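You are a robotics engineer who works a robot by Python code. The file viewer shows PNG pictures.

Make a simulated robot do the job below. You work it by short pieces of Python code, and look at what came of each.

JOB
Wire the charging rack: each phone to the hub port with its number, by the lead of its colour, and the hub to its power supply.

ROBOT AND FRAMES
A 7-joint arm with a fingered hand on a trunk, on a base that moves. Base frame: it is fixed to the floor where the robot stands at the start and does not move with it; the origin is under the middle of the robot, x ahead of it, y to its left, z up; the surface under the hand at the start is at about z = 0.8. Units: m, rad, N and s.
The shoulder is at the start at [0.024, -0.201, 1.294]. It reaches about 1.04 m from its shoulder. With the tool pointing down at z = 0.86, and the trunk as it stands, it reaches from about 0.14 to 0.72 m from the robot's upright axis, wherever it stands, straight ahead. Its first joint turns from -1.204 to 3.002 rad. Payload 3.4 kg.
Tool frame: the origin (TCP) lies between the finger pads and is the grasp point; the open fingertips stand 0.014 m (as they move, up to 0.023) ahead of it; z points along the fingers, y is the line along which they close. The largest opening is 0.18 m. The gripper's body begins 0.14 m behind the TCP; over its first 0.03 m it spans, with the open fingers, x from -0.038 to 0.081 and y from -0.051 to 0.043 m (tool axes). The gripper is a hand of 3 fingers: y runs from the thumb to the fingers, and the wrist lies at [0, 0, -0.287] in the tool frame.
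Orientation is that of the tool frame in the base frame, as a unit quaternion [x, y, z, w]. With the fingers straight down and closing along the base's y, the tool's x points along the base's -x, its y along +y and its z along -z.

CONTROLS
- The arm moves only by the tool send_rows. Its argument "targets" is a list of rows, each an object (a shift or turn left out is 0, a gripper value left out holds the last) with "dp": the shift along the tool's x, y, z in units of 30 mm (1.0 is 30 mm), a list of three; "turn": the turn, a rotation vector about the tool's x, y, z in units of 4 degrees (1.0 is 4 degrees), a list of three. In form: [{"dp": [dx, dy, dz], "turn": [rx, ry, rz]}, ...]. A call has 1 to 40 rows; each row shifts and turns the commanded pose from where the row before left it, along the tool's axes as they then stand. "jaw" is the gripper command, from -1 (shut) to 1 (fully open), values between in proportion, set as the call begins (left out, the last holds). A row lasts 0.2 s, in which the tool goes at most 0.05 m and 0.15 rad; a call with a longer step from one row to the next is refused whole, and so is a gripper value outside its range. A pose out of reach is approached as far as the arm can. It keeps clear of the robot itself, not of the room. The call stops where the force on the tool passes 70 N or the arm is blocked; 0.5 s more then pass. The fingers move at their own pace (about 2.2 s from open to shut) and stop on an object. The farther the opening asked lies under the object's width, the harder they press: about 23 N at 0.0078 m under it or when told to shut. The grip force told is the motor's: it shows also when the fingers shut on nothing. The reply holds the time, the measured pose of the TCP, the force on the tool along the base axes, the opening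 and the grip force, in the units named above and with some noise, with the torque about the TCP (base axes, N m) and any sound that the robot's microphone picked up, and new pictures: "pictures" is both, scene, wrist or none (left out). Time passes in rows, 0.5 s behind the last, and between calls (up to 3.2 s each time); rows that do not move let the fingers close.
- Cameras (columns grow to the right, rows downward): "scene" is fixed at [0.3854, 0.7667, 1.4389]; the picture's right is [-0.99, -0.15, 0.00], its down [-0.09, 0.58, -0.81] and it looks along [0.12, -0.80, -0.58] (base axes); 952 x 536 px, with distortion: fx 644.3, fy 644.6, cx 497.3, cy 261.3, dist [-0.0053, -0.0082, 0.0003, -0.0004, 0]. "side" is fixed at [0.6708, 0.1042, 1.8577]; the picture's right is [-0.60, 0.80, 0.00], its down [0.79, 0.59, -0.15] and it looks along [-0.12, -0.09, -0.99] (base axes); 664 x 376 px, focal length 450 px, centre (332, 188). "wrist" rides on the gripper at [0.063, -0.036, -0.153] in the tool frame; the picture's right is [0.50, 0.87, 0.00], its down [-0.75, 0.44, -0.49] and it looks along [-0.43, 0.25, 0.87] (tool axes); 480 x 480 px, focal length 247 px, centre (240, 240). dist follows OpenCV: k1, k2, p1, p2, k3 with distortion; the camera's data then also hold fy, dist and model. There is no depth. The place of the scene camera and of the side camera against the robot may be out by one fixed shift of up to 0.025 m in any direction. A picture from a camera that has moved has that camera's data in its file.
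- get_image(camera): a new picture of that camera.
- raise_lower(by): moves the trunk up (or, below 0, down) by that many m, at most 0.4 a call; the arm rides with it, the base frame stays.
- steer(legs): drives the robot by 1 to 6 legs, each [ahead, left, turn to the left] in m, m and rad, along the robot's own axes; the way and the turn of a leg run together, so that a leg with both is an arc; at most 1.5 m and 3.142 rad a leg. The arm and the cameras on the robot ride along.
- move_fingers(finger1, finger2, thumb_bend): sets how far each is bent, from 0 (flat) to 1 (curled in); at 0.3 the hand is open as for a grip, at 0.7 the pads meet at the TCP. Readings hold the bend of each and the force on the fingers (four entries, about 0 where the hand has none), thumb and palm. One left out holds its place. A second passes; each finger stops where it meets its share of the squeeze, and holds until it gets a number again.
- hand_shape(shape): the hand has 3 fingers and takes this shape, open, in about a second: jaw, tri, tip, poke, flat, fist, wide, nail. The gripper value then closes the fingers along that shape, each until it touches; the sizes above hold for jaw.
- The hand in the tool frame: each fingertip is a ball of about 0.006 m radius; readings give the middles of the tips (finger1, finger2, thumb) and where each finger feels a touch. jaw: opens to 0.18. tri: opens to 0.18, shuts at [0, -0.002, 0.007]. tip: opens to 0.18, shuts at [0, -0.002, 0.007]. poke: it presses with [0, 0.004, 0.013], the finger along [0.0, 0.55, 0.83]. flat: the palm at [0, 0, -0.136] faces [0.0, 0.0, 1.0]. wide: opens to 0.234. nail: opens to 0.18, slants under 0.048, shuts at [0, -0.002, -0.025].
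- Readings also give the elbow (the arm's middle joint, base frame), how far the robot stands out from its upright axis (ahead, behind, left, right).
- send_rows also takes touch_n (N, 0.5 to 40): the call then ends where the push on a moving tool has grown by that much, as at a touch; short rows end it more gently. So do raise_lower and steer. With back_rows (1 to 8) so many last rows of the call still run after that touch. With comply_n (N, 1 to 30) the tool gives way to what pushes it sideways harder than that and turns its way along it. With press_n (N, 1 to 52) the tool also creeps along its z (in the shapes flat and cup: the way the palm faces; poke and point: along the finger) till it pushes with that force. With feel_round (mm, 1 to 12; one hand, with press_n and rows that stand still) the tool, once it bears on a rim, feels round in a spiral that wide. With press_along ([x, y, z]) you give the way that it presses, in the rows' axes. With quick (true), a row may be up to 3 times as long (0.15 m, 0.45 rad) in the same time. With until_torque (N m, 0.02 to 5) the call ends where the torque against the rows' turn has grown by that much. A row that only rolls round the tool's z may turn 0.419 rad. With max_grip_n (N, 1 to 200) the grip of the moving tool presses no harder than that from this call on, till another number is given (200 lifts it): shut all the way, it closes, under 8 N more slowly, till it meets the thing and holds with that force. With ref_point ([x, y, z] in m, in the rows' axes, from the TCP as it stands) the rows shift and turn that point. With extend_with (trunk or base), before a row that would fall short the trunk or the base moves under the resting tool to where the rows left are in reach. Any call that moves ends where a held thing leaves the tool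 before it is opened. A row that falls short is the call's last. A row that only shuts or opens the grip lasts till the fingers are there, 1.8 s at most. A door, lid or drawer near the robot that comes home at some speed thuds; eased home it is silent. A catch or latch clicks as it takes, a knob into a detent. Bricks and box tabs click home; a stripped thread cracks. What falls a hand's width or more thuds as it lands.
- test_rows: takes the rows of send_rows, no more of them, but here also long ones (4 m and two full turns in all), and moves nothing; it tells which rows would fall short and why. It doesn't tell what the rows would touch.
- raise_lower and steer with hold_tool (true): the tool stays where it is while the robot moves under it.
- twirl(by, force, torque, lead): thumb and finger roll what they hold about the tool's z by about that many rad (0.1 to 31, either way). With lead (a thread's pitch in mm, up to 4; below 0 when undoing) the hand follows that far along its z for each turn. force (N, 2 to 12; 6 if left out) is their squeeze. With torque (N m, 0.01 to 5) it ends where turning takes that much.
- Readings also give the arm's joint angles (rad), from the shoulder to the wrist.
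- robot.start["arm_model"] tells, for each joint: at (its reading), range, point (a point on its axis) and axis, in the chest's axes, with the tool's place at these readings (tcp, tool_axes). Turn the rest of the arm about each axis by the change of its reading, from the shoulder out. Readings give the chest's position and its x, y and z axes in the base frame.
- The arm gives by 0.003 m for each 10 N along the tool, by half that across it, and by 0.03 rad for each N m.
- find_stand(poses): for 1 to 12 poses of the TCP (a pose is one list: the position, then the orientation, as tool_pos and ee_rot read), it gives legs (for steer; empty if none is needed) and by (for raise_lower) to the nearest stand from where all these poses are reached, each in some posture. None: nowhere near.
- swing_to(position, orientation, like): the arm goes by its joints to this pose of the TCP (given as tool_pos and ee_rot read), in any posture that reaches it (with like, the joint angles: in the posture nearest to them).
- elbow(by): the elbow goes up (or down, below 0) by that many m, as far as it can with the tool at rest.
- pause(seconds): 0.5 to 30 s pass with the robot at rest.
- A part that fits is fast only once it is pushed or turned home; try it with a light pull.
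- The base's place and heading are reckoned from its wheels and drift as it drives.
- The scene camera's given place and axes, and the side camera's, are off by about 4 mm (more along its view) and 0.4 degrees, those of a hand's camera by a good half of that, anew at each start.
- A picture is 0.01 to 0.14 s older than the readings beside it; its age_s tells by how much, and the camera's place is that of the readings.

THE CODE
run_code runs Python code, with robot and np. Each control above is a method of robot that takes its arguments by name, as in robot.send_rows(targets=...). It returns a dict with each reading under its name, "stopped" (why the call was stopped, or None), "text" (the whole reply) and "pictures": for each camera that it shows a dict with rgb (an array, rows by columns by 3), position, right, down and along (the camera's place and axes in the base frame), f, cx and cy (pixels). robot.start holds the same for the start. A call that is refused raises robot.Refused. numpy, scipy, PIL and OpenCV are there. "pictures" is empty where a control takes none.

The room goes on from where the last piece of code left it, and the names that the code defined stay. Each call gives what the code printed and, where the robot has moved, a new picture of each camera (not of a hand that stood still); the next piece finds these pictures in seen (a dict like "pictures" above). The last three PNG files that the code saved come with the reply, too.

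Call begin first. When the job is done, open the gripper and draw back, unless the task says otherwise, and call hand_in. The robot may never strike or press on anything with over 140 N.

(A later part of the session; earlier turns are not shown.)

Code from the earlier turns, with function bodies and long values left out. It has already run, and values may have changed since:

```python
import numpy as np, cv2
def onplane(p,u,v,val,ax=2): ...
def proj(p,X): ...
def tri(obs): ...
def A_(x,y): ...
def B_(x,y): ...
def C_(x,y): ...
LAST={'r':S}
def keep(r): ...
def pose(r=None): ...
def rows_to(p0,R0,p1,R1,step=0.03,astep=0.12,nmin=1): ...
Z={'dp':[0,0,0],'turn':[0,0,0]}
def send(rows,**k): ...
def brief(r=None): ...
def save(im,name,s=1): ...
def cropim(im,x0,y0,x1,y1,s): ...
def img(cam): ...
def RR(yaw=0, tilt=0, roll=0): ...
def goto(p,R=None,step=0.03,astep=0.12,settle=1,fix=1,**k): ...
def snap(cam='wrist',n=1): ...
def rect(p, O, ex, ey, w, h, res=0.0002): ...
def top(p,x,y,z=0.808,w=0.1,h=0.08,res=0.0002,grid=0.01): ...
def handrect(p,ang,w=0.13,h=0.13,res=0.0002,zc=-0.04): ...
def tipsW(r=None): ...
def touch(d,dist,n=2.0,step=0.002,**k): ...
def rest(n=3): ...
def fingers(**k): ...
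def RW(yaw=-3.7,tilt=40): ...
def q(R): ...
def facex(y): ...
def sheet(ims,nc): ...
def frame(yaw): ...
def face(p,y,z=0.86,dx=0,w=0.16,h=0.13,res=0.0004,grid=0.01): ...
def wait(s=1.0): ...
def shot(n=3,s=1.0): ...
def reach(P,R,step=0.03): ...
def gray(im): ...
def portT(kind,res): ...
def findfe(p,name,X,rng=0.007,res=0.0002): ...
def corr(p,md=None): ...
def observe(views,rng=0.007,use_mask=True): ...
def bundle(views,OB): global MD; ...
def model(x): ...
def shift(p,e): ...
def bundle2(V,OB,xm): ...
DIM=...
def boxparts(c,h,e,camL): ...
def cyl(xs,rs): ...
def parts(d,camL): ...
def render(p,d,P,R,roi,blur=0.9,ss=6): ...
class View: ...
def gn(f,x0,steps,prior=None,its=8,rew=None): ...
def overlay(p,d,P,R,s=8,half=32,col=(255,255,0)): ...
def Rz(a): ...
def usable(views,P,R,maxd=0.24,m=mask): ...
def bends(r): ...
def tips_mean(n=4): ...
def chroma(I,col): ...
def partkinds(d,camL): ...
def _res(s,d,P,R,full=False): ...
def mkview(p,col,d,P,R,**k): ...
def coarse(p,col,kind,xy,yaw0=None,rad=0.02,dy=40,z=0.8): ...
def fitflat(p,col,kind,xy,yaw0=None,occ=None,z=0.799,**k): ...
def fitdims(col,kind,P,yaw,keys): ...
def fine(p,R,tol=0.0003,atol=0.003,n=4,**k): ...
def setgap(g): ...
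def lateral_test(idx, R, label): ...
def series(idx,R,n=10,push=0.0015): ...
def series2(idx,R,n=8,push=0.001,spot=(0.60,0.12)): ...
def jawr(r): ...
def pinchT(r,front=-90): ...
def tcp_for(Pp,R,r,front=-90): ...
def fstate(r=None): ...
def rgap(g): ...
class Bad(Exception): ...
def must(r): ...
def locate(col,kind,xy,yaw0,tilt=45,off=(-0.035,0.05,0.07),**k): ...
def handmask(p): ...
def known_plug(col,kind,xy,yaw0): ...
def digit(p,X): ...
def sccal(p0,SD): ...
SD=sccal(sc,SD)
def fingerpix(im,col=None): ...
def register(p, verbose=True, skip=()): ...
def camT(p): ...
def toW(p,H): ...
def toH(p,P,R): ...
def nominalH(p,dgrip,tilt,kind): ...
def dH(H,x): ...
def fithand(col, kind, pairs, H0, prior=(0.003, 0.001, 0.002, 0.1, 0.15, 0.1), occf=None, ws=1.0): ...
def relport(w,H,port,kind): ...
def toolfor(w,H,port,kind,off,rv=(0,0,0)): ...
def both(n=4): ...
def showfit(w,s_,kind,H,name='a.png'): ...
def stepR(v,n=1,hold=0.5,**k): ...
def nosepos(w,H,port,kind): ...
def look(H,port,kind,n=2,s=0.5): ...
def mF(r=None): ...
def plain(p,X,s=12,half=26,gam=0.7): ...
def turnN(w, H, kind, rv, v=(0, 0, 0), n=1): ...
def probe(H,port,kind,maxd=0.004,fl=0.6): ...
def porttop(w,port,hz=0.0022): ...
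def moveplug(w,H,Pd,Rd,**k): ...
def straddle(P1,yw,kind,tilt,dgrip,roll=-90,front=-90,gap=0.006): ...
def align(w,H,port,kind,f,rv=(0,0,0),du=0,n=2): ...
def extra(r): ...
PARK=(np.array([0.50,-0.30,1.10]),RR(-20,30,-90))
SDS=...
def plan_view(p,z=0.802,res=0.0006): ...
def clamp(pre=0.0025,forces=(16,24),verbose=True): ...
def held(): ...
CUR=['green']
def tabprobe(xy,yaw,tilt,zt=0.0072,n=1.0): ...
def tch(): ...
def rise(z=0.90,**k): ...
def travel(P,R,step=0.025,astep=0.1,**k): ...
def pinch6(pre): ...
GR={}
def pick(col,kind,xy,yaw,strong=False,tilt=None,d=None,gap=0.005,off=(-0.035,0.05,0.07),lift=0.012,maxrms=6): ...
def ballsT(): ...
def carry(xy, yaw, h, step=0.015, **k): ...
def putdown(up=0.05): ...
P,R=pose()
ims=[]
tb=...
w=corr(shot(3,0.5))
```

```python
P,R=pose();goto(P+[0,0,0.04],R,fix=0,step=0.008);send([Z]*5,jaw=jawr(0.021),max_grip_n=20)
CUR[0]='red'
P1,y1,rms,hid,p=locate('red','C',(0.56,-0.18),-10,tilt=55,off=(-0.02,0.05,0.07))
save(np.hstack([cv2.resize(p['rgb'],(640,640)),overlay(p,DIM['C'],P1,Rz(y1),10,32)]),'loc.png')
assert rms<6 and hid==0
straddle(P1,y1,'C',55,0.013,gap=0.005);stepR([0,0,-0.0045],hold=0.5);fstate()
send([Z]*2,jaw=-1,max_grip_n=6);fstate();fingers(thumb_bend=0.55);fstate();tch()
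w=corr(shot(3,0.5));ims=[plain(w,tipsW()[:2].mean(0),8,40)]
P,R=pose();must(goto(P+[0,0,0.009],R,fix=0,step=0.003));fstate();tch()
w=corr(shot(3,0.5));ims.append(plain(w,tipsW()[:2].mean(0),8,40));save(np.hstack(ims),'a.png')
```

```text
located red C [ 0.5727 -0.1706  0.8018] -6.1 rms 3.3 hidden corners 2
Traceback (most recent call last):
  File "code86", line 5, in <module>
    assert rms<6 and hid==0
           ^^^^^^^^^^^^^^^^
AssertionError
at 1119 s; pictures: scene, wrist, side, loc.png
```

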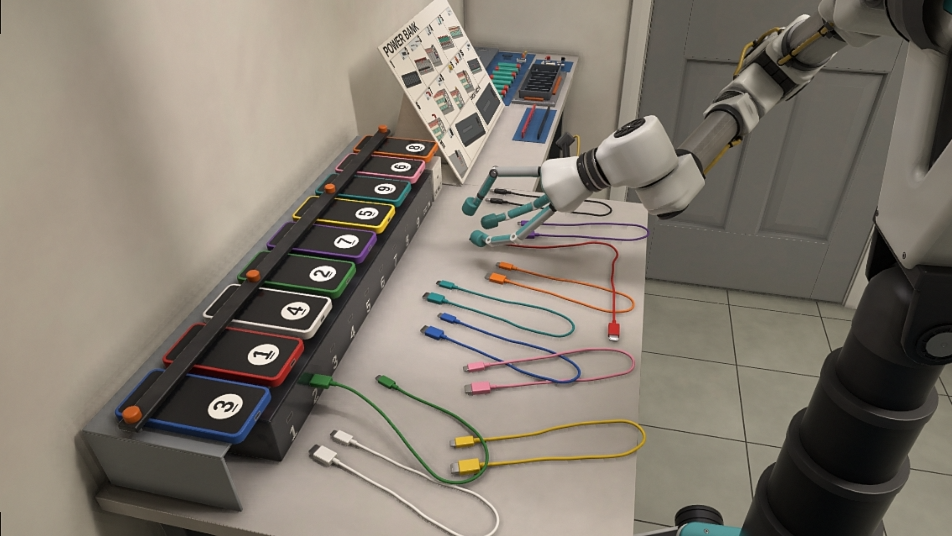

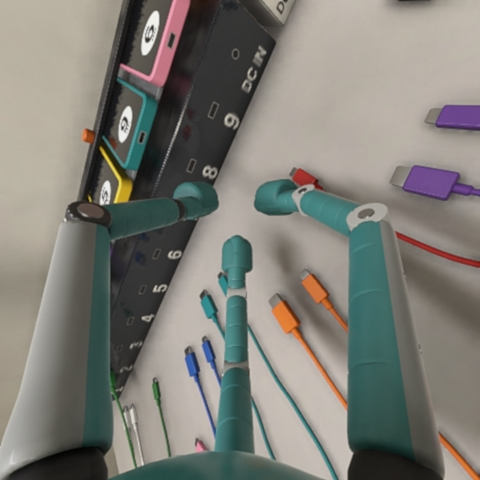

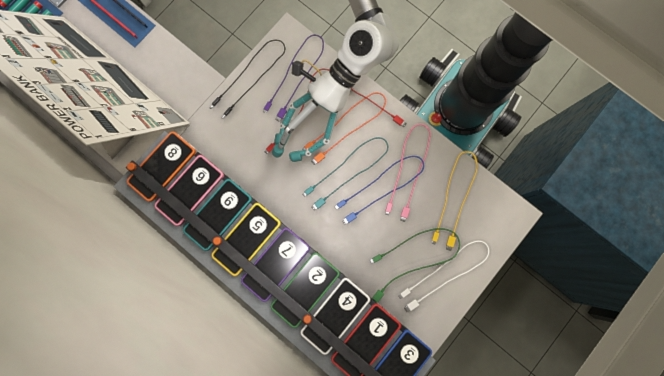

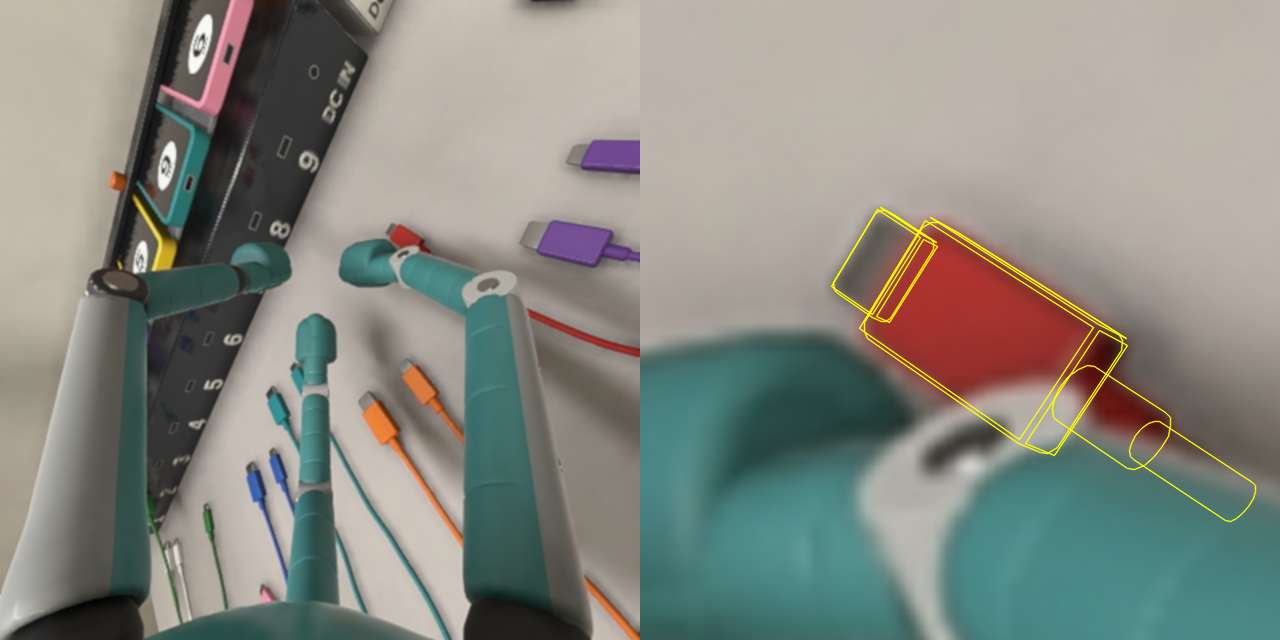

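```python
def find(col,kind,xy,yaw,tilt,off=None,maxrms=6,**k):
    CUR[0]=col;off=off or ((-0.04,0.05,0.06) if tilt<50 else (-0.05,0.05,0.055))
    for i in range(2):
        P1,y1,rms,hid,p=locate(col,kind,xy,yaw,tilt=tilt,off=off,**k)
        save(np.hstack([cv2.resize(p['rgb'],(640,640)),overlay(p,DIM[kind],P1,Rz(y1),10,32)]),'loc.png')
        if rms<=maxrms and not hid: return P1,y1
        xy=(P1+Rz(y1).apply([-DIM[kind]['L']/2,0,0]))[:2];yaw=np.degrees(y1)
    raise Bad('poor fit')
P1,y1=find('red','C',(0.562,-0.17),-6,55)
straddle(P1,y1,'C',55,0.013,gap=0.005);stepR([0,0,-0.0045],hold=0.5);fstate()
send([Z]*2,jaw=-1,max_grip_n=6);fstate();fingers(thumb_bend=0.55);fstate();tch()
w=corr(shot(3,0.5));ims=[plain(w,tipsW()[:2].mean(0),8,40)]
P,R=pose();must(goto(P+[0,0,0.009],R,fix=0,step=0.003));fstate();tch()
w=corr(shot(3,0.5));ims.append(plain(w,tipsW()[:2].mean(0),8,40));save(np.hstack(ims),'a.png')
```

```text
located red C [ 0.5739 -0.1699  0.8018] -6.3 rms 4.2 hidden corners 0
recheck [-1.8 -0.1  0. ] 2.0 12.8
down True [0.8079 0.8073 0.8251]
tips [[13.3, 6.1, 6.6], [-12.8, 6.0, 7.1], [0.1, -14.7, 7.7]] f 4.1 3.4 0.0 g 0.1 w 0.0185 F [-1.56, -0.23, 7.26] z 0.816
tips [[10.5, 3.1, 7.0], [-9.9, 2.1, 7.1], [-0.5, -1.9, 6.2]] f 5.8 6.0 2.8 g 6.4 w 0.0047 F [-0.84, 0.16, 4.21] z 0.8141
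tips [[10.5, 3.1, 7.0], [-11.0, 2.0, 7.1], [0.0, -12.7, 5.8]] f 3.3 3.2 0.1 g 3.4 w 0.0025 F [-0.48, 0.1, 1.04] z 0.8118
   touch [[6.2, 2.0, 7.0], [-5.6, 1.8, 7.4]] below centre [-0.9  0. ] tip z [0.8054 0.8062]
tips [[10.5, 3.1, 7.0], [-11.0, 2.0, 7.1], [0.2, -13.0, 6.1]] f 3.0 3.0 0.0 g 2.5 w 0.0028 F [-0.2, 1.1, 0.0] z 0.8228
   touch [[5.7, 2.8, 7.1], [-5.9, 3.1, 7.3]] below centre [-0.2  1. ] tip z [0.8164 0.8172]
at 1137 s; pictures: scene, wrist, side, loc.png, a.png
```

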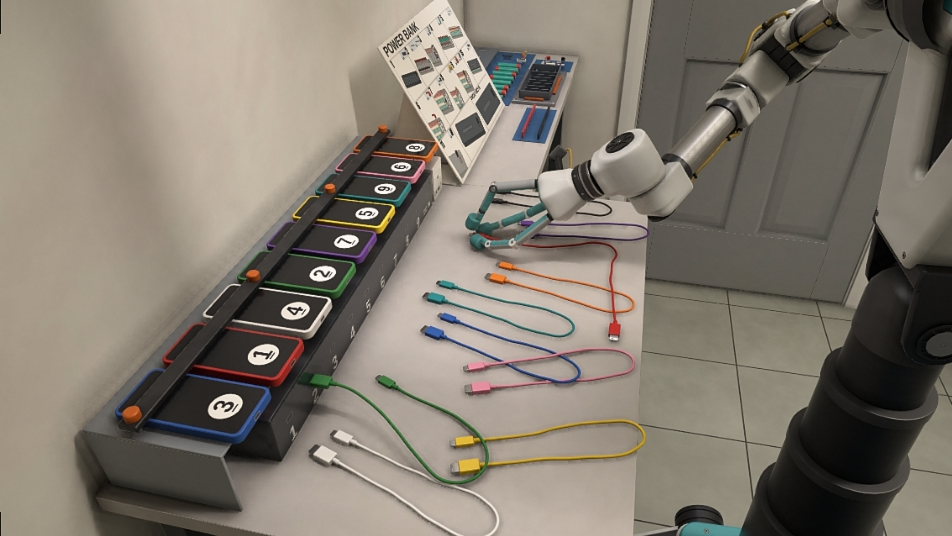

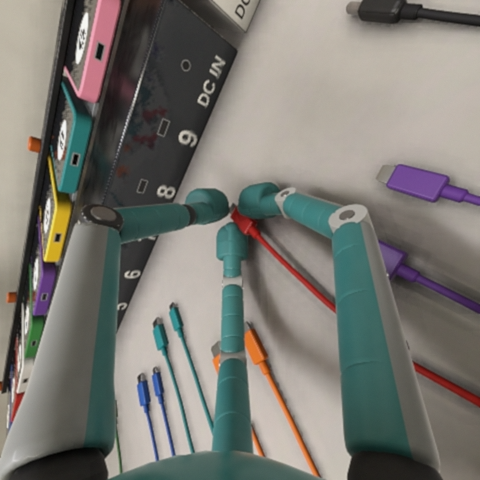

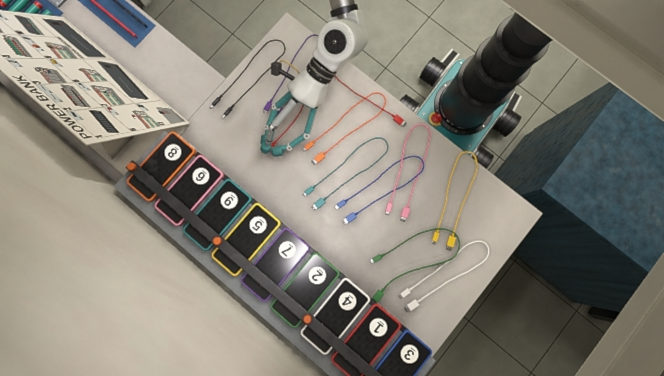

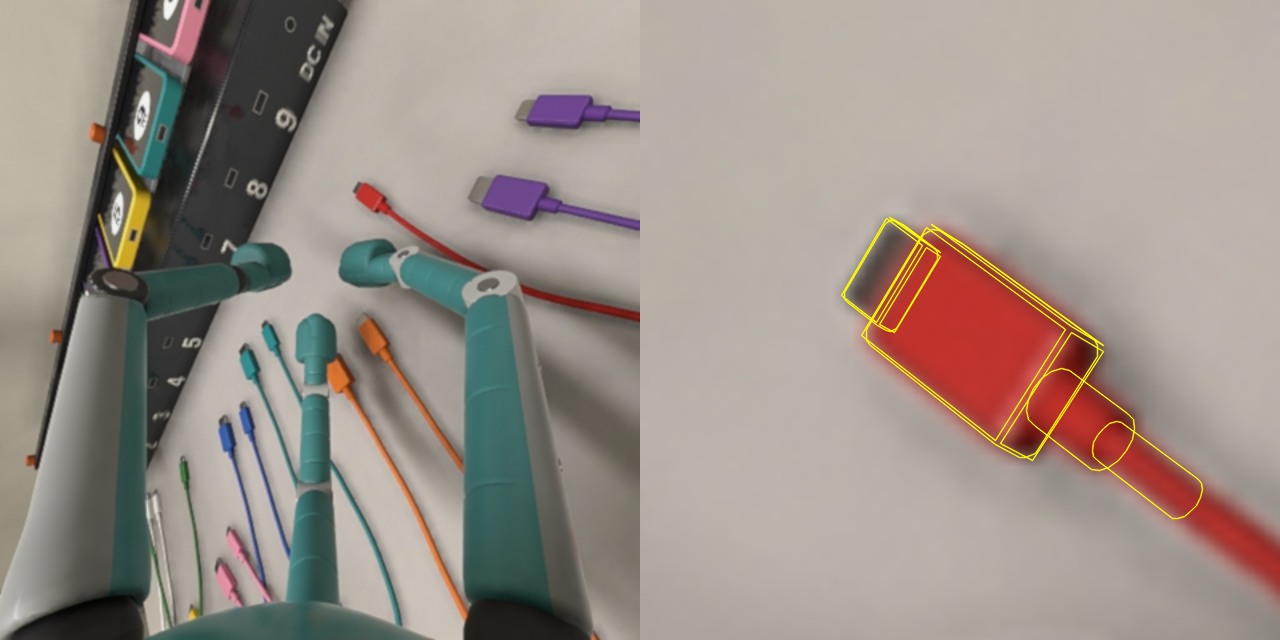

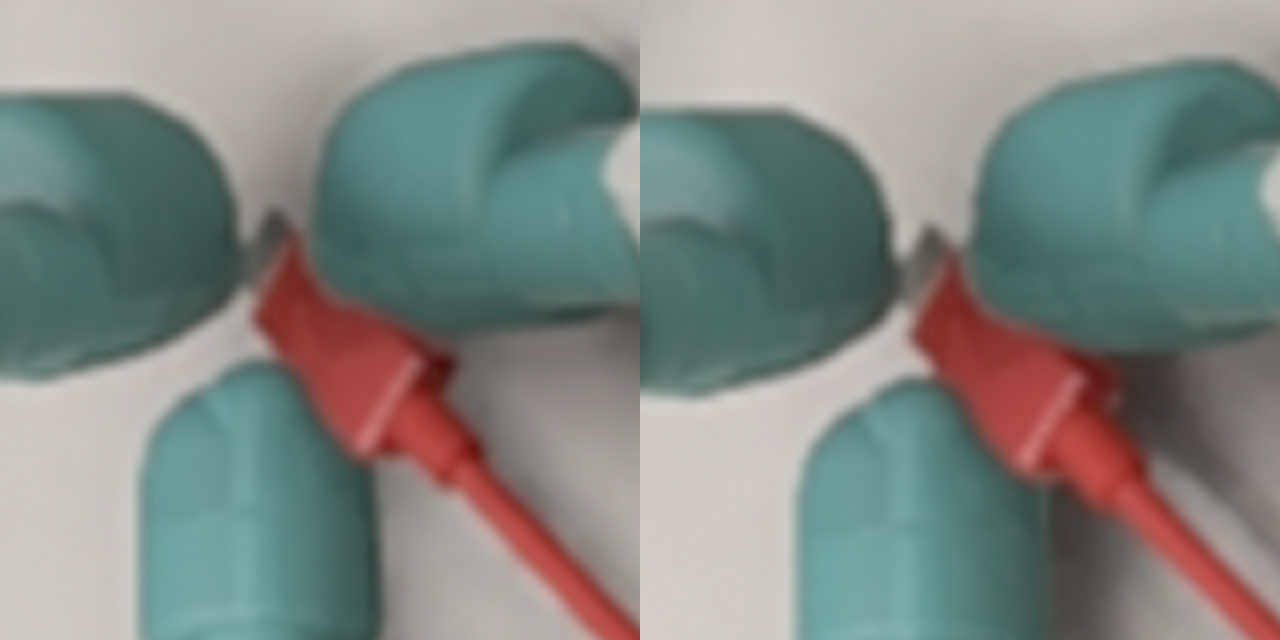

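```python
P,R=pose();must(goto(P+[0,0,-0.007],R,fix=0,step=0.004));fstate()
ims=[];tb=0.55
for g in (16,24):
    send([Z],max_grip_n=g);fingers(finger1=0.78,finger2=0.78);fstate();tb-=0.02;fingers(thumb_bend=tb);print(g,end=' ');fstate();tch()
    w=corr(shot(3,0.5));ims.append(plain(w,tipsW()[:2].mean(0),8,40))
    T=np.array(LAST['r']['fingertips'])
    if abs(T[0,1]-T[1,1])>0.003 or T[0,0]-T[1,0]<0.0175: break
save(np.hstack(ims),'a.png')
```

```text
tips [[10.5, 3.1, 7.0], [-11.0, 2.0, 7.1], [0.2, -13.0, 6.1]] f 3.0 3.0 0.1 g 3.4 w 0.0028 F [-0.5, -0.1, -0.2] z 0.8155
tips [[7.6, 1.1, 6.0], [-9.0, 1.0, 6.1], [0.0, -40.2, 7.2]] f 6.7 6.6 0.1 g 6.9 w 0.0268 F [0.19, 0.05, 0.55] z 0.8155
16 tips [[7.6, 1.1, 6.0], [-9.0, 1.0, 6.1], [0.3, -44.2, 6.8]] f 6.8 6.6 0.1 g 6.3 w 0.0304 F [0.49, -0.31, 1.15] z 0.8155
   touch [[5.9, 4.0, 11.8], [-6.2, 3.9, 11.8]] below centre [5.7 5.6] tip z [0.8112 0.8112]
at 1142 s; pictures: scene, wrist, side, a.png
```

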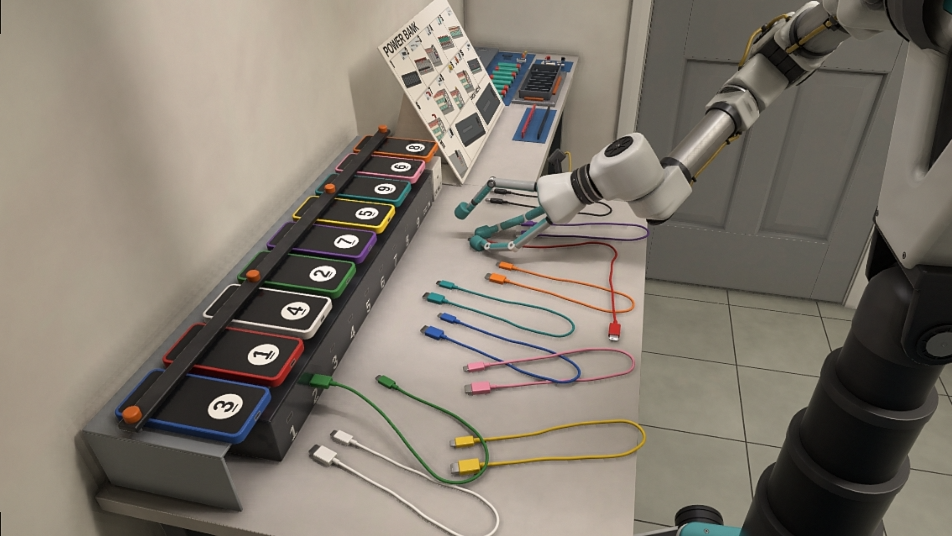

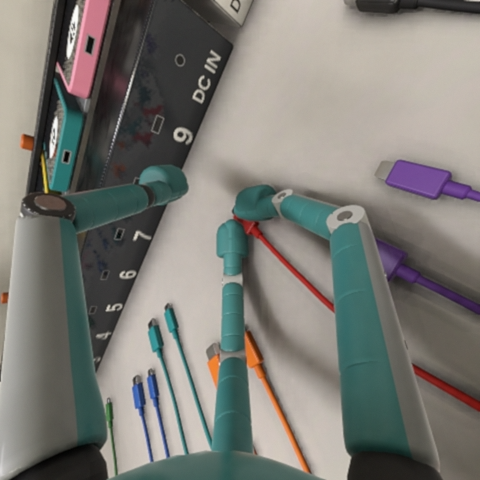

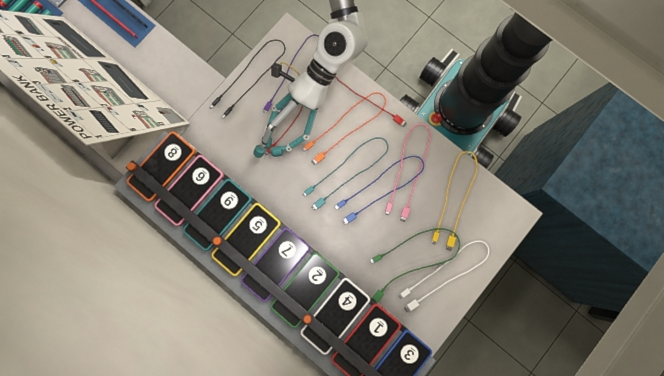

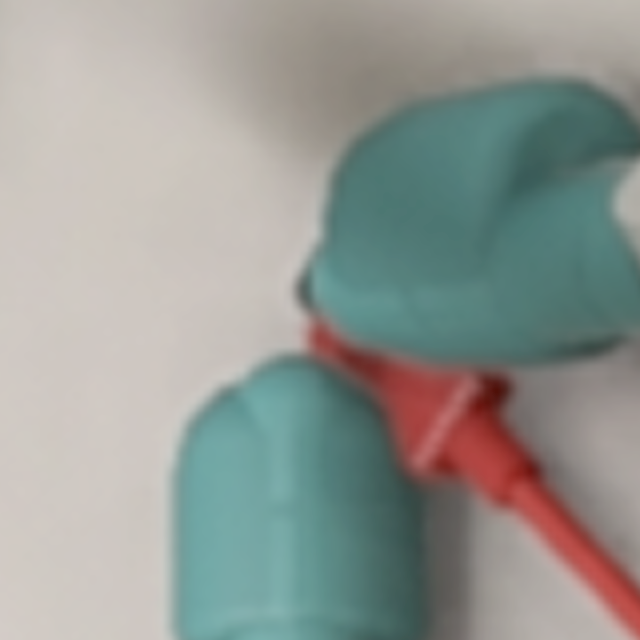

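```python
def grab(P1,y1,col,kind,strong=False,tilt=None,d=None,gap=0.005,lift=0.010):
    CUR[0]=col;tilt=tilt or (45 if kind=='A' else 55);d=d or (0.018 if kind=='A' else 0.016)
    straddle(P1,y1,kind,tilt,d,gap=gap)
    if strong: clamp(0.0025,(16,24),verbose=False);fstate()
    else:
        stepR([0,0,-0.0045],hold=0.5);send([Z]*2,jaw=-1,max_grip_n=6);fstate()
        if min(LAST['r']['finger forces'][:2])<3.5: raise Bad('no pinch')
        fingers(thumb_bend=0.55)
    GR.update(col=col,kind=kind,tilt=tilt,d=d,strong=strong)
    P,R=pose();must(goto(P+[0,0,lift],R,fix=0,step=0.003));held();fstate();tch()
def pick(col,kind,xy,yaw,strong=None,tilt=None,d=None,gap=0.005,off=None,maxrms=6,**k):
    strong=(kind=='A') if strong is None else strong;tilt=tilt or (45 if kind=='A' else 55)
    send([Z]*3,jaw=jawr(0.021),max_grip_n=20)
    P1,y1=find(col,kind,xy,yaw,tilt,off,maxrms,**k);grab(P1,y1,col,kind,strong,tilt,d,gap)
send([Z]*4,jaw=jawr(0.017),max_grip_n=10);P,R=pose();goto(P+[0,0,0.04],R,fix=0,step=0.006)
pick('red','C',(0.562,-0.17),-6,d=0.015)
carry((0.55,-0.17),-3,0.04);carry((0.535,-0.15),5,0.075);tch()
carry((0.505,-0.065),32,0.085);carry((0.45,-0.005),60,0.08);carry((0.385,0.025),82,0.05);carry((0.364,0.03),88,0.012);tch()
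```

```text
located red C [ 0.5764 -0.168   0.8018] -4.3 rms 4.1 hidden corners 0
recheck [-0.8 -0.1  0. ] 0.8 8.8
down True [0.8069 0.807  0.8258]
tips [[10.0, 2.3, 7.4], [-9.9, 2.9, 8.0], [0.1, -3.2, 6.4]] f 5.8 6.6 2.8 g 6.3 w 0.0045 F [-0.53, 0.13, 3.86] z 0.8123
tips [[10.6, 0.5, 6.8], [-10.1, 0.0, 6.9], [0.2, -12.2, 5.8]] f 2.6 2.8 0.1 g 2.6 w 0.0028 F [1.4, 0.3, -0.1] z 0.8212
   touch [[6.9, 2.9, 8.1], [-4.9, 1.6, 7.0]] below centre [2.7 1.4] tip z [0.8169 0.8172]
at [ 0.55 -0.17] -3 0.04 F [-0.4, -0.1, -0.1] ff [2.6, 2.7]
at [ 0.535 -0.15 ] 5 0.075 F [-0.1, -0.2, -0.1] ff [2.5, 2.7]
   touch [[7.0, 3.0, 8.2], [-5.0, 2.0, 7.0]] below centre [2.9 1.7] tip z [0.8815 0.8818]
at [ 0.505 -0.065] 32 0.085 F [-0.2, 0.7, -0.1] ff [2.4, 2.8]
STOPPED: stopped in row 6: the held thing left the tool; the commanded pose is now the measured one
Traceback (most recent call last):
  File "code89", line 18, in <module>
    carry((0.505,-0.065),32,0.085);carry((0.45,-0.005),60,0.08);carry((0.385,0.025),82,0.05);carry((0.364,0.03),88,0.012);tch()
                                   ~~~~~^^^^^^^^^^^^^^^^^^^^^^^
  File "code81", line 27, in carry
    r=travel(c-R.apply(ballsT()),R,step=step,astep=0.06,**k);held();print('at',np.round(xy,3),yaw,h,'F',r['force'],'ff',r['finger forces'][:2])
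  File "code81", line 7, in travel
    return must(goto(np.array(P,float),R,fix=0,step=step,astep=astep,**k))
  File "code37", line 4, in must
    if r['stopped']: raise Bad(r['stopped'])
                     ^^^^^^^^^^^^^^^^^^^^^^^
Bad: stopped in row 6: the held thing left the tool; the commanded pose is now the measured one
at 1172 s; pictures: scene, wrist, side, loc.png
```

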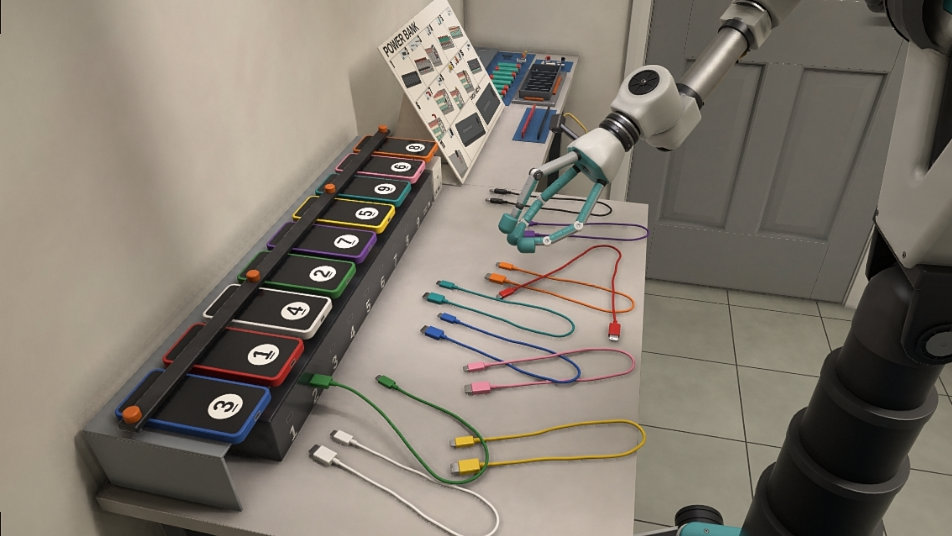

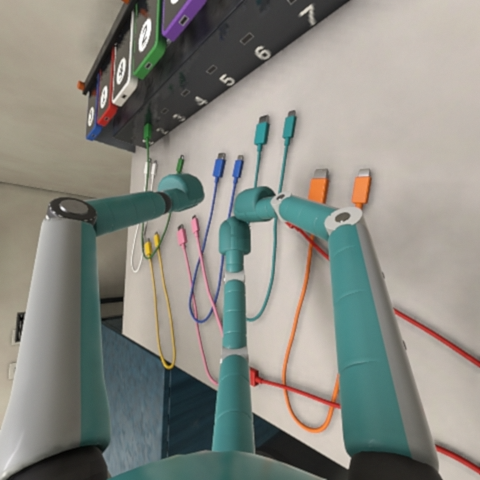

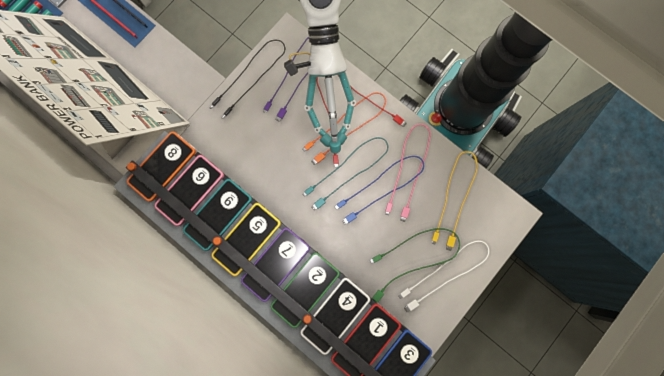

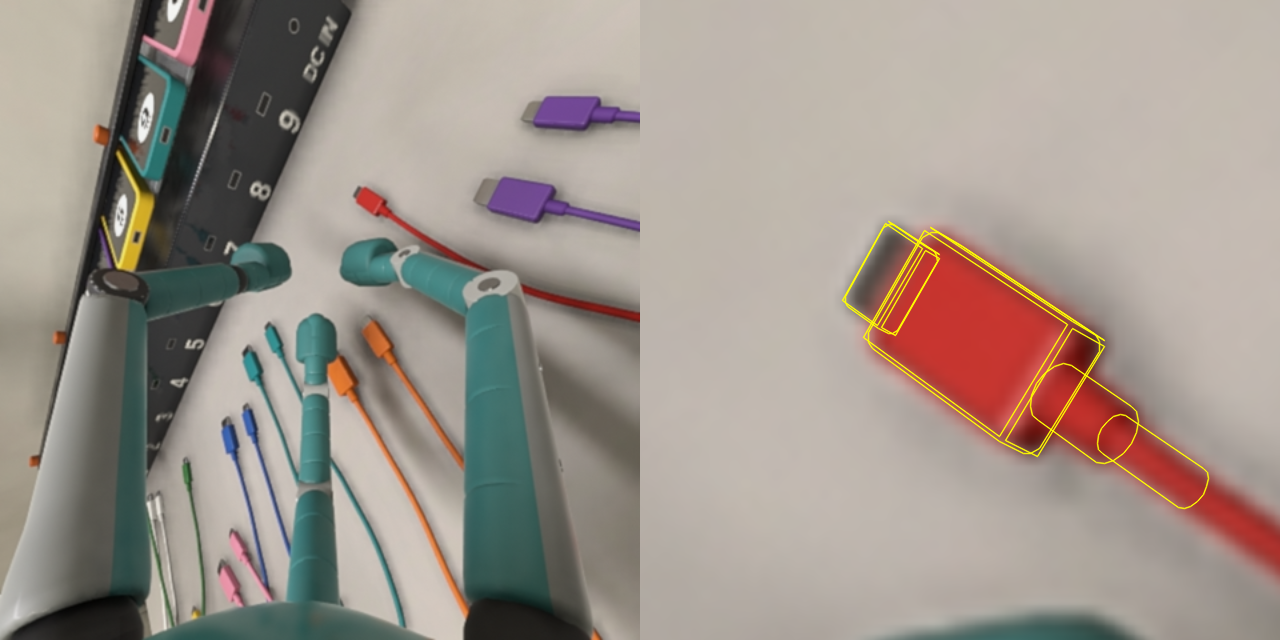

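```python
print(extra(LAST['r']))
send([Z]*6,jaw=jawr(0.021),max_grip_n=20)
P1,y1,rms,hid,p=locate('red','C',(0.50,-0.03),40,tilt=45,off=(-0.04,0.05,0.06),rad=0.03)
s_=shift(snap('scene',5),SD)
save(np.hstack([plain(p,P1,6,53),overlay(p,DIM['C'],P1,Rz(y1),6,53),plain(s_,P1,12,26.5)[:636] if False else cv2.resize(plain(s_,P1,12,27),(636,636))]),'a.png')
```

```text
{'stopped in row 6': 'the held thing left the tool; the commanded pose is now the measured one'}
located red C [ 0.5006 -0.0201  0.8018] 42.3 rms 9.3 hidden corners 0
at 1177 s; pictures: scene, wrist, side, a.png
```

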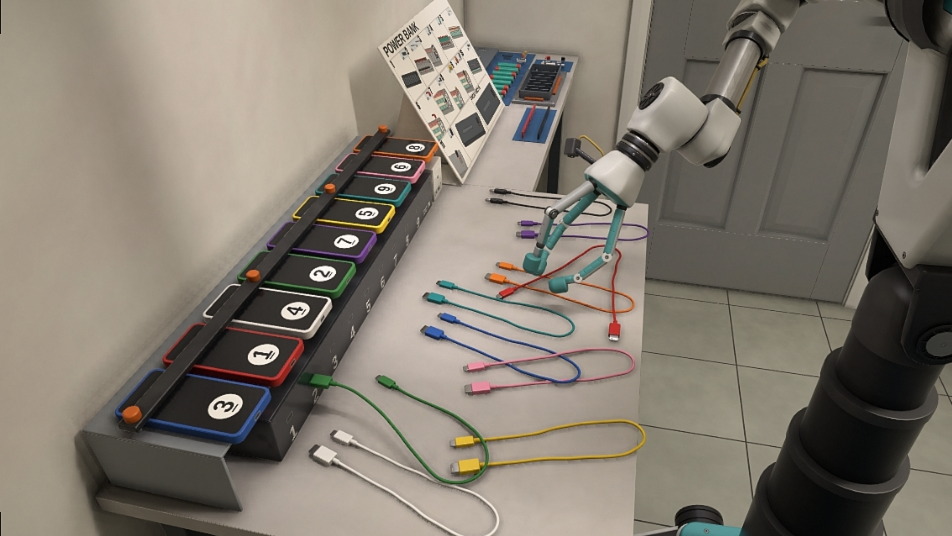

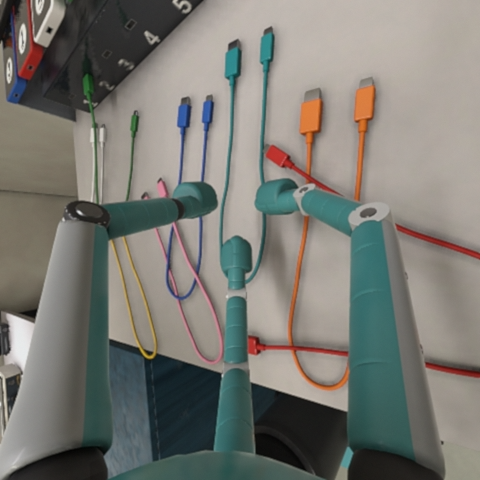

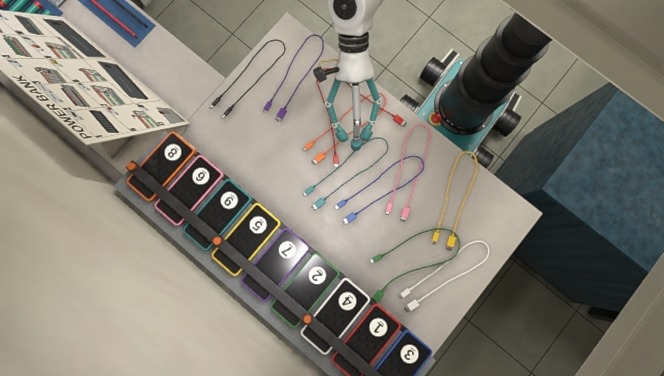

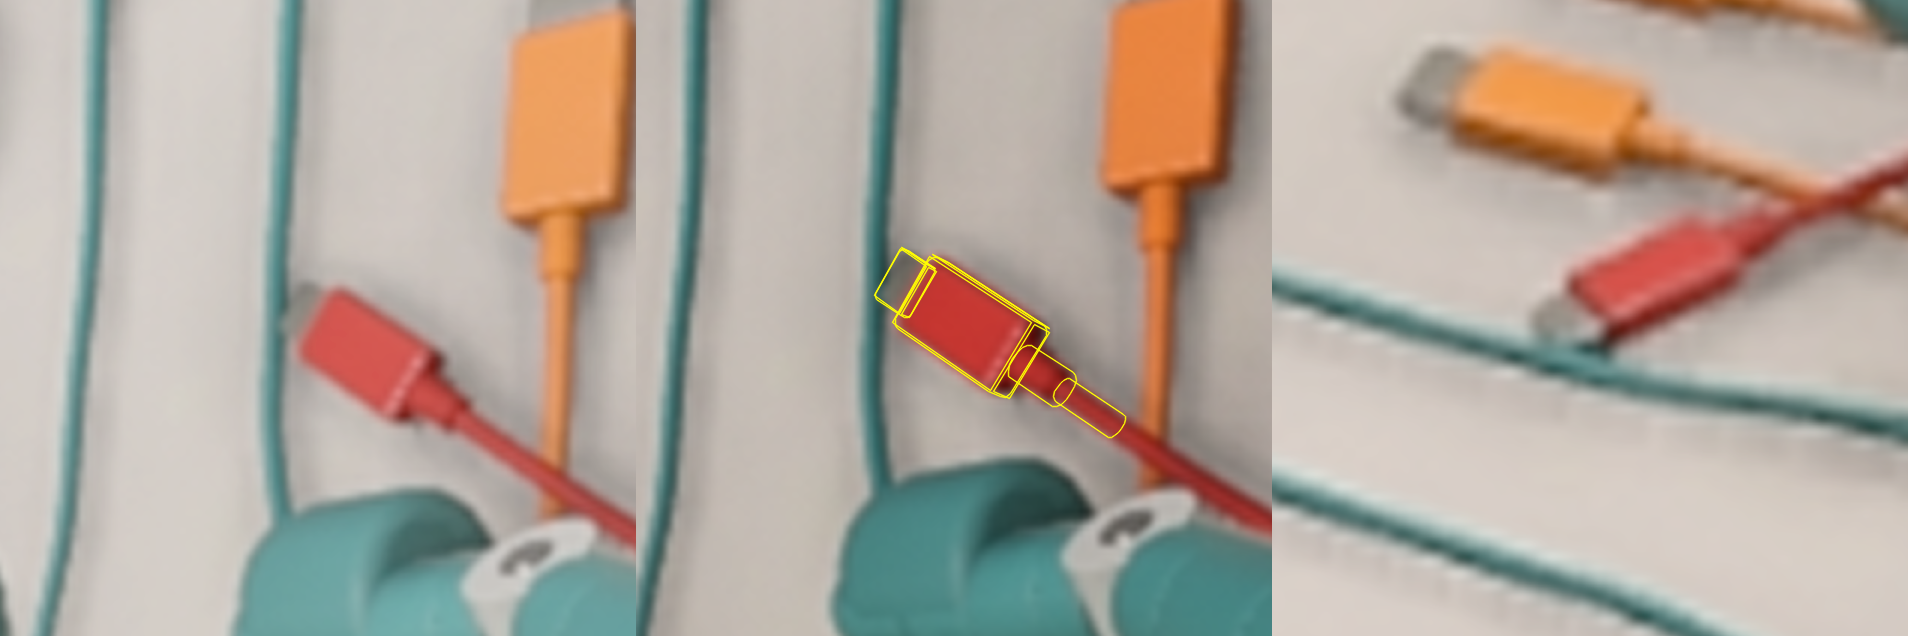

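```python
def nailgrab(P1,y1,col,kind='C',tilt=35,d=0.013,up=0.0009,g=10):
    CUR[0]=col
    straddle(P1,y1,kind,tilt,d,gap=0.005);fstate()
    stepR([0,0,up+0.0006],hold=0.5);fstate()
    send([Z],max_grip_n=g);fingers(thumb_bend=0.5);fingers(finger1=0.8,finger2=0.8);fstate()
    if min(LAST['r']['finger forces'][:2])<0.25*g: fingers(finger1=0.8,finger2=0.8);fstate()
    fingers(thumb_bend=0.48);fstate();tch()
    GR.update(col=col,kind=kind,tilt=tilt,d=d,strong=True)
nailgrab(P1,y1,'red')
w=corr(shot(3,0.5));ims=[plain(w,tipsW()[:2].mean(0),8,40)]
P,R=pose();must(goto(P+[0,0,0.006],R,fix=0,step=0.002));fstate();tch()
w=corr(shot(3,0.5));ims.append(plain(w,tipsW()[:2].mean(0),8,40));s_=shift(snap('scene',5),SD);ims.append(plain(s_,tipsW()[:2].mean(0),10,32));save(np.hstack(ims),'a.png')
```

```text
recheck [0.1 1.7 0. ] -0.4 10.2
down True [0.8073 0.8076 0.8211]
tips [[14.4, 7.5, 7.5], [-13.2, 8.1, 6.8], [0.4, -15.6, 6.9]] f 0.8 0.7 0.0 g 0.1 w 0.0181 F [-0.2, 0.6, 1.9] z 0.8178
tips [[14.0, 7.8, 7.5], [-14.2, 7.7, 8.9], [0.4, -15.6, 6.9]] f 0.0 0.0 0.0 g 0.0 w 0.018 F [-0.11, 0.1, 0.4] z 0.8213
tips [[9.3, 2.2, 5.8], [-5.7, 0.8, 4.5], [0.1, -50.8, 7.9]] f 4.6 4.7 0.1 g 4.8 w 0.0402 F [0.18, -0.11, -0.13] z 0.8212
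tips [[8.6, 4.0, 5.8], [-5.7, 0.8, 4.5], [0.2, -55.5, 8.1]] f 4.5 4.5 0.1 g 4.4 w 0.0451 F [0.1, -0.23, -0.18] z 0.8212
   touch [[6.8, 5.8, 12.6], [-2.9, 2.9, 7.2]] below centre [6.6 3.4] tip z [0.8141 0.8171]
tips [[8.6, 4.0, 5.8], [-7.4, 0.9, 5.4], [0.2, -55.5, 8.1]] f 4.5 4.4 0.1 g 4.5 w 0.0452 F [0.3, 0.4, -0.2] z 0.8242
   touch [[7.1, 5.9, 13.3], [-3.4, 3.1, 7.1]] below centre [7.2 2.6] tip z [0.817  0.8192]
at 1194 s; pictures: scene, wrist, side, a.png
```

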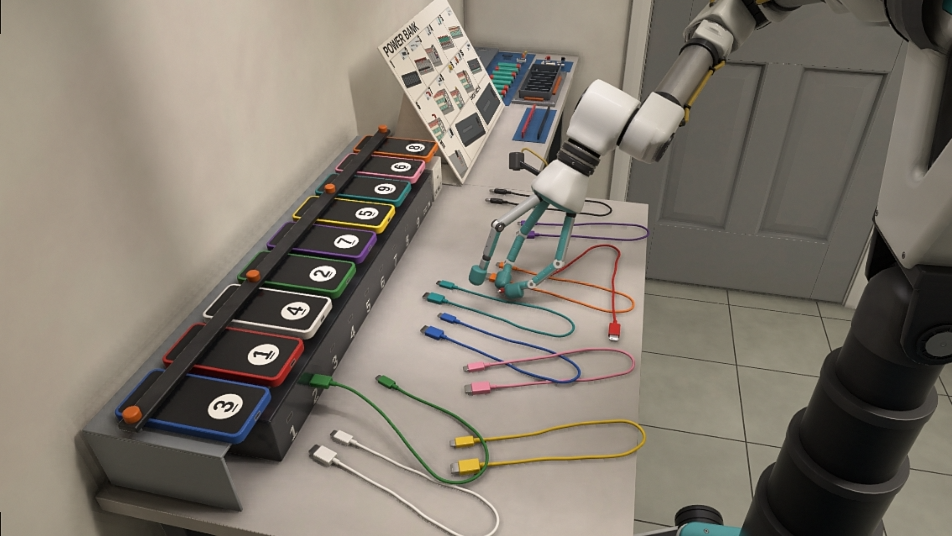

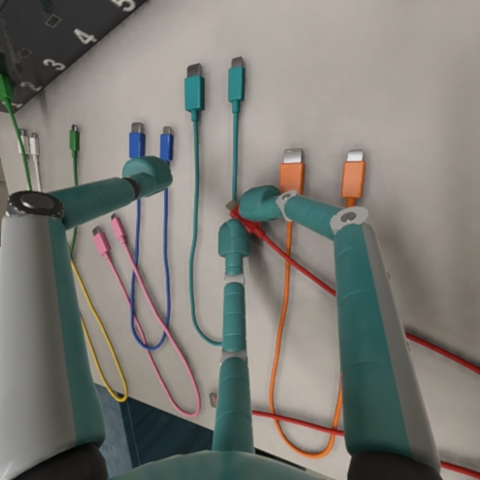

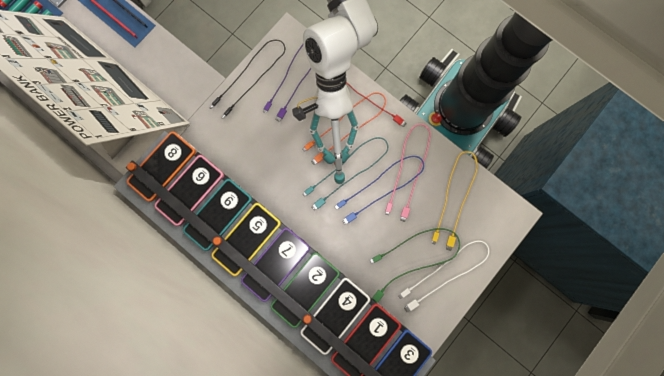

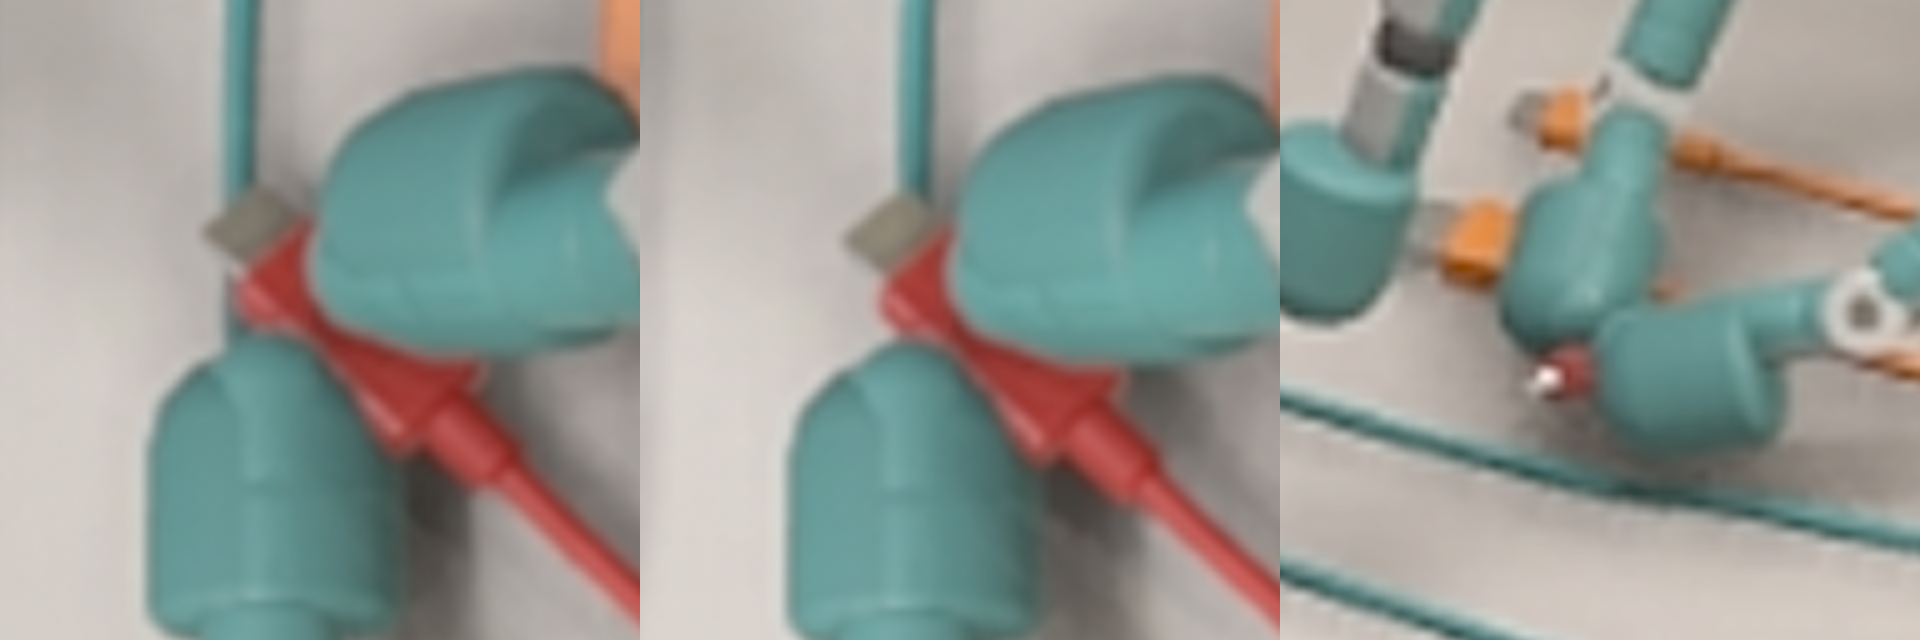

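```python
def carry(xy,yaw,h,step=0.015,**k):
    R=RR(yaw,GR['tilt'],-90);c=np.r_[xy,GR.get('z0',0.8075)+h]+Rz(np.radians(yaw)).apply([DIM[GR['kind']]['L']/2-GR['d'],0,0])
    r=travel(c-R.apply(ballsT()),R,step=step,astep=0.06,**k);held();print('at',np.round(xy,3),yaw,h,'F',r['force'],'ff',r['finger forces'][:2])
GR['z0']=0.812
carry((0.485,-0.028),44,0.02);carry((0.44,0.005),62,0.02);carry((0.39,0.025),80,0.02);carry((0.366,0.03),88,0.01)
putdown();GR.pop('z0')
rise(0.93);must(goto(*PARK,fix=0));wait(0.5)
save(plan_view(shift(snap('side',6),SDS)),'a.png')
```

```text
at [ 0.485 -0.028] 44 0.02 F [0.3, 0.0, 0.3] ff [4.5, 4.4]
at [0.44  0.005] 62 0.02 F [-0.4, 0.6, 0.5] ff [4.4, 4.4]
Traceback (most recent call last):
  File "code92", line 5, in <module>
    carry((0.485,-0.028),44,0.02);carry((0.44,0.005),62,0.02);carry((0.39,0.025),80,0.02);carry((0.366,0.03),88,0.01)
                                                              ~~~~~^^^^^^^^^^^^^^^^^^^^^^
  File "code92", line 3, in carry
    r=travel(c-R.apply(ballsT()),R,step=step,astep=0.06,**k);held();print('at',np.round(xy,3),yaw,h,'F',r['force'],'ff',r['finger forces'][:2])
  File "code81", line 6, in travel
    if not ok: raise Bad(tx)
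               ^^^^^^^^^^^^^
Bad: would fall short: row 4 (row 4: joint 3, 7 at its end (1 is at the shoulder); short by 0.011 m and 0.07 rad; another posture of the arm reaches the last pose; with extend_with the robot looks for a place from which the rows are in reach)
at 1197 s; pictures: scene, wrist, side
```

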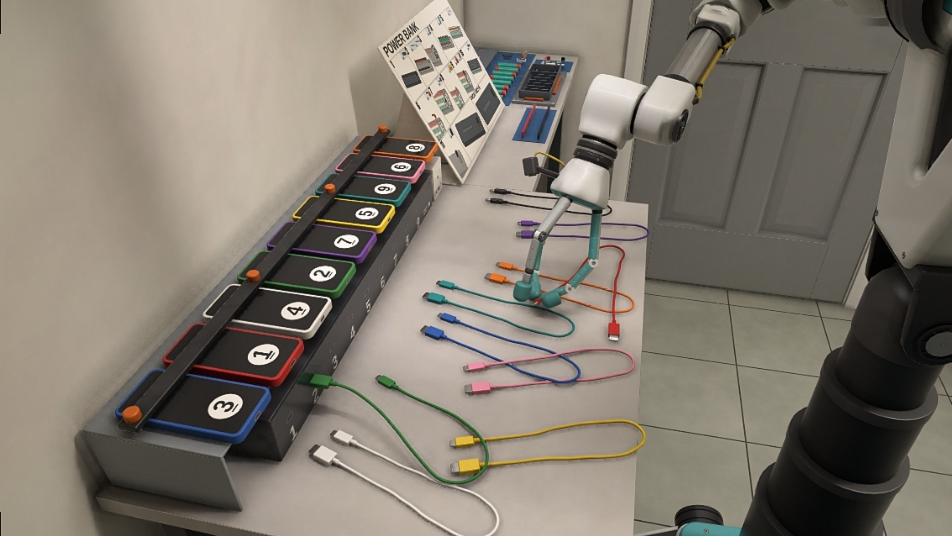

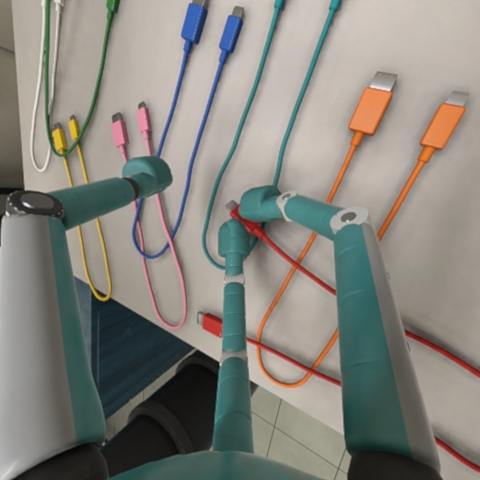

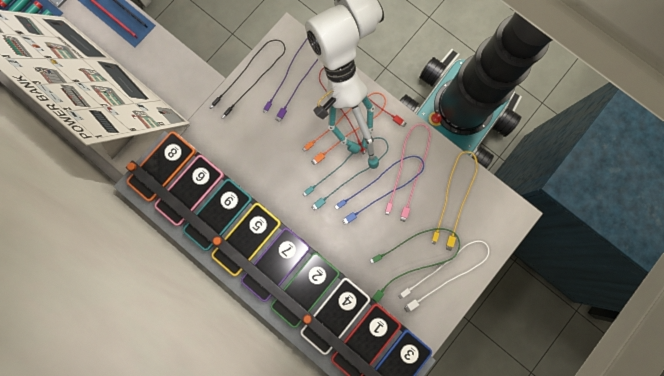

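```python
print(LAST['r']['joint angles']);print([j['range'] for j in robot.start['arm_model']['joints']] if 'joints' in robot.start['arm_model'] else robot.start['arm_model'])
for yw in (70,65,60,55):
    try: carry((0.368,0.028),yw,0.015);break
    except Bad as e: print(yw,str(e)[:90])
putdown();GR.pop('z0',None)
rise(0.95);print(LAST['r']['joint angles'])
```

```text
[0.782, 1.307, -1.499, 2.367, 0.812, -0.644, -3.009]
{'at': [1.65998, 0.67108, -1.26083, 1.84411, -1.41476, 1.89787, 2.77839], 'range': [[-1.15192, 2.96706], [-0.40143, 2.56563], [-2.56563, 2.56563], [0.03491, 2.51327], [-2.86234, 2.86234], [-2.00713, 2.00713], [-3.00197, 3.00197]], 'point': [[0.0161, -0.1212, 0.001], [0.0161, -0.1961, 0.0013], [0.1062, -0.2679, 0.0099], [0.3342, -0.4113, 0.0413], [0.4008, -0.3232, 0.0833], [0.4185, -0.0853, 0.1597], [0.4196, -0.0857, 0.1047]], 'axis': [[-0.0001, -1.0, 0.0037], [0.092, -0.0037, -0.9957], [0.7798, -0.6215, 0.0744], [-0.2765, -0.2353, 0.9318], [0.3302, 0.8873, 0.3221], [-0.9345, 0.3554, -0.0208], [0.0198, -0.0065, -0.9998]], 'slides': [False, False, False, False, False, False, False], 'tcp': [0.4242, -0.0872, -0.1274], 'tool_axes': [[-0.9998, 0.0002, -0.0198], [0.0003, 1.0, -0.0065], [0.0198, -0.0065, -0.9998]]}
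at [0.368 0.028] 70 0.015 F [-0.2, -0.5, -0.1] ff [4.7, 4.5]
down True [0.8109 0.8131]
tips [[14.6, 7.5, 7.8], [-15.4, 8.8, 7.3], [-0.4, -18.0, 8.4]] f 0.1 0.0 0.0 g 0.0 w 0.0204 F [0.39, -0.31, 0.27] z 0.8249
[1.655, 1.319, -2.524, 2.505, 0.618, -0.475, -2.854]
at 1207 s; pictures: scene, wrist, side
```

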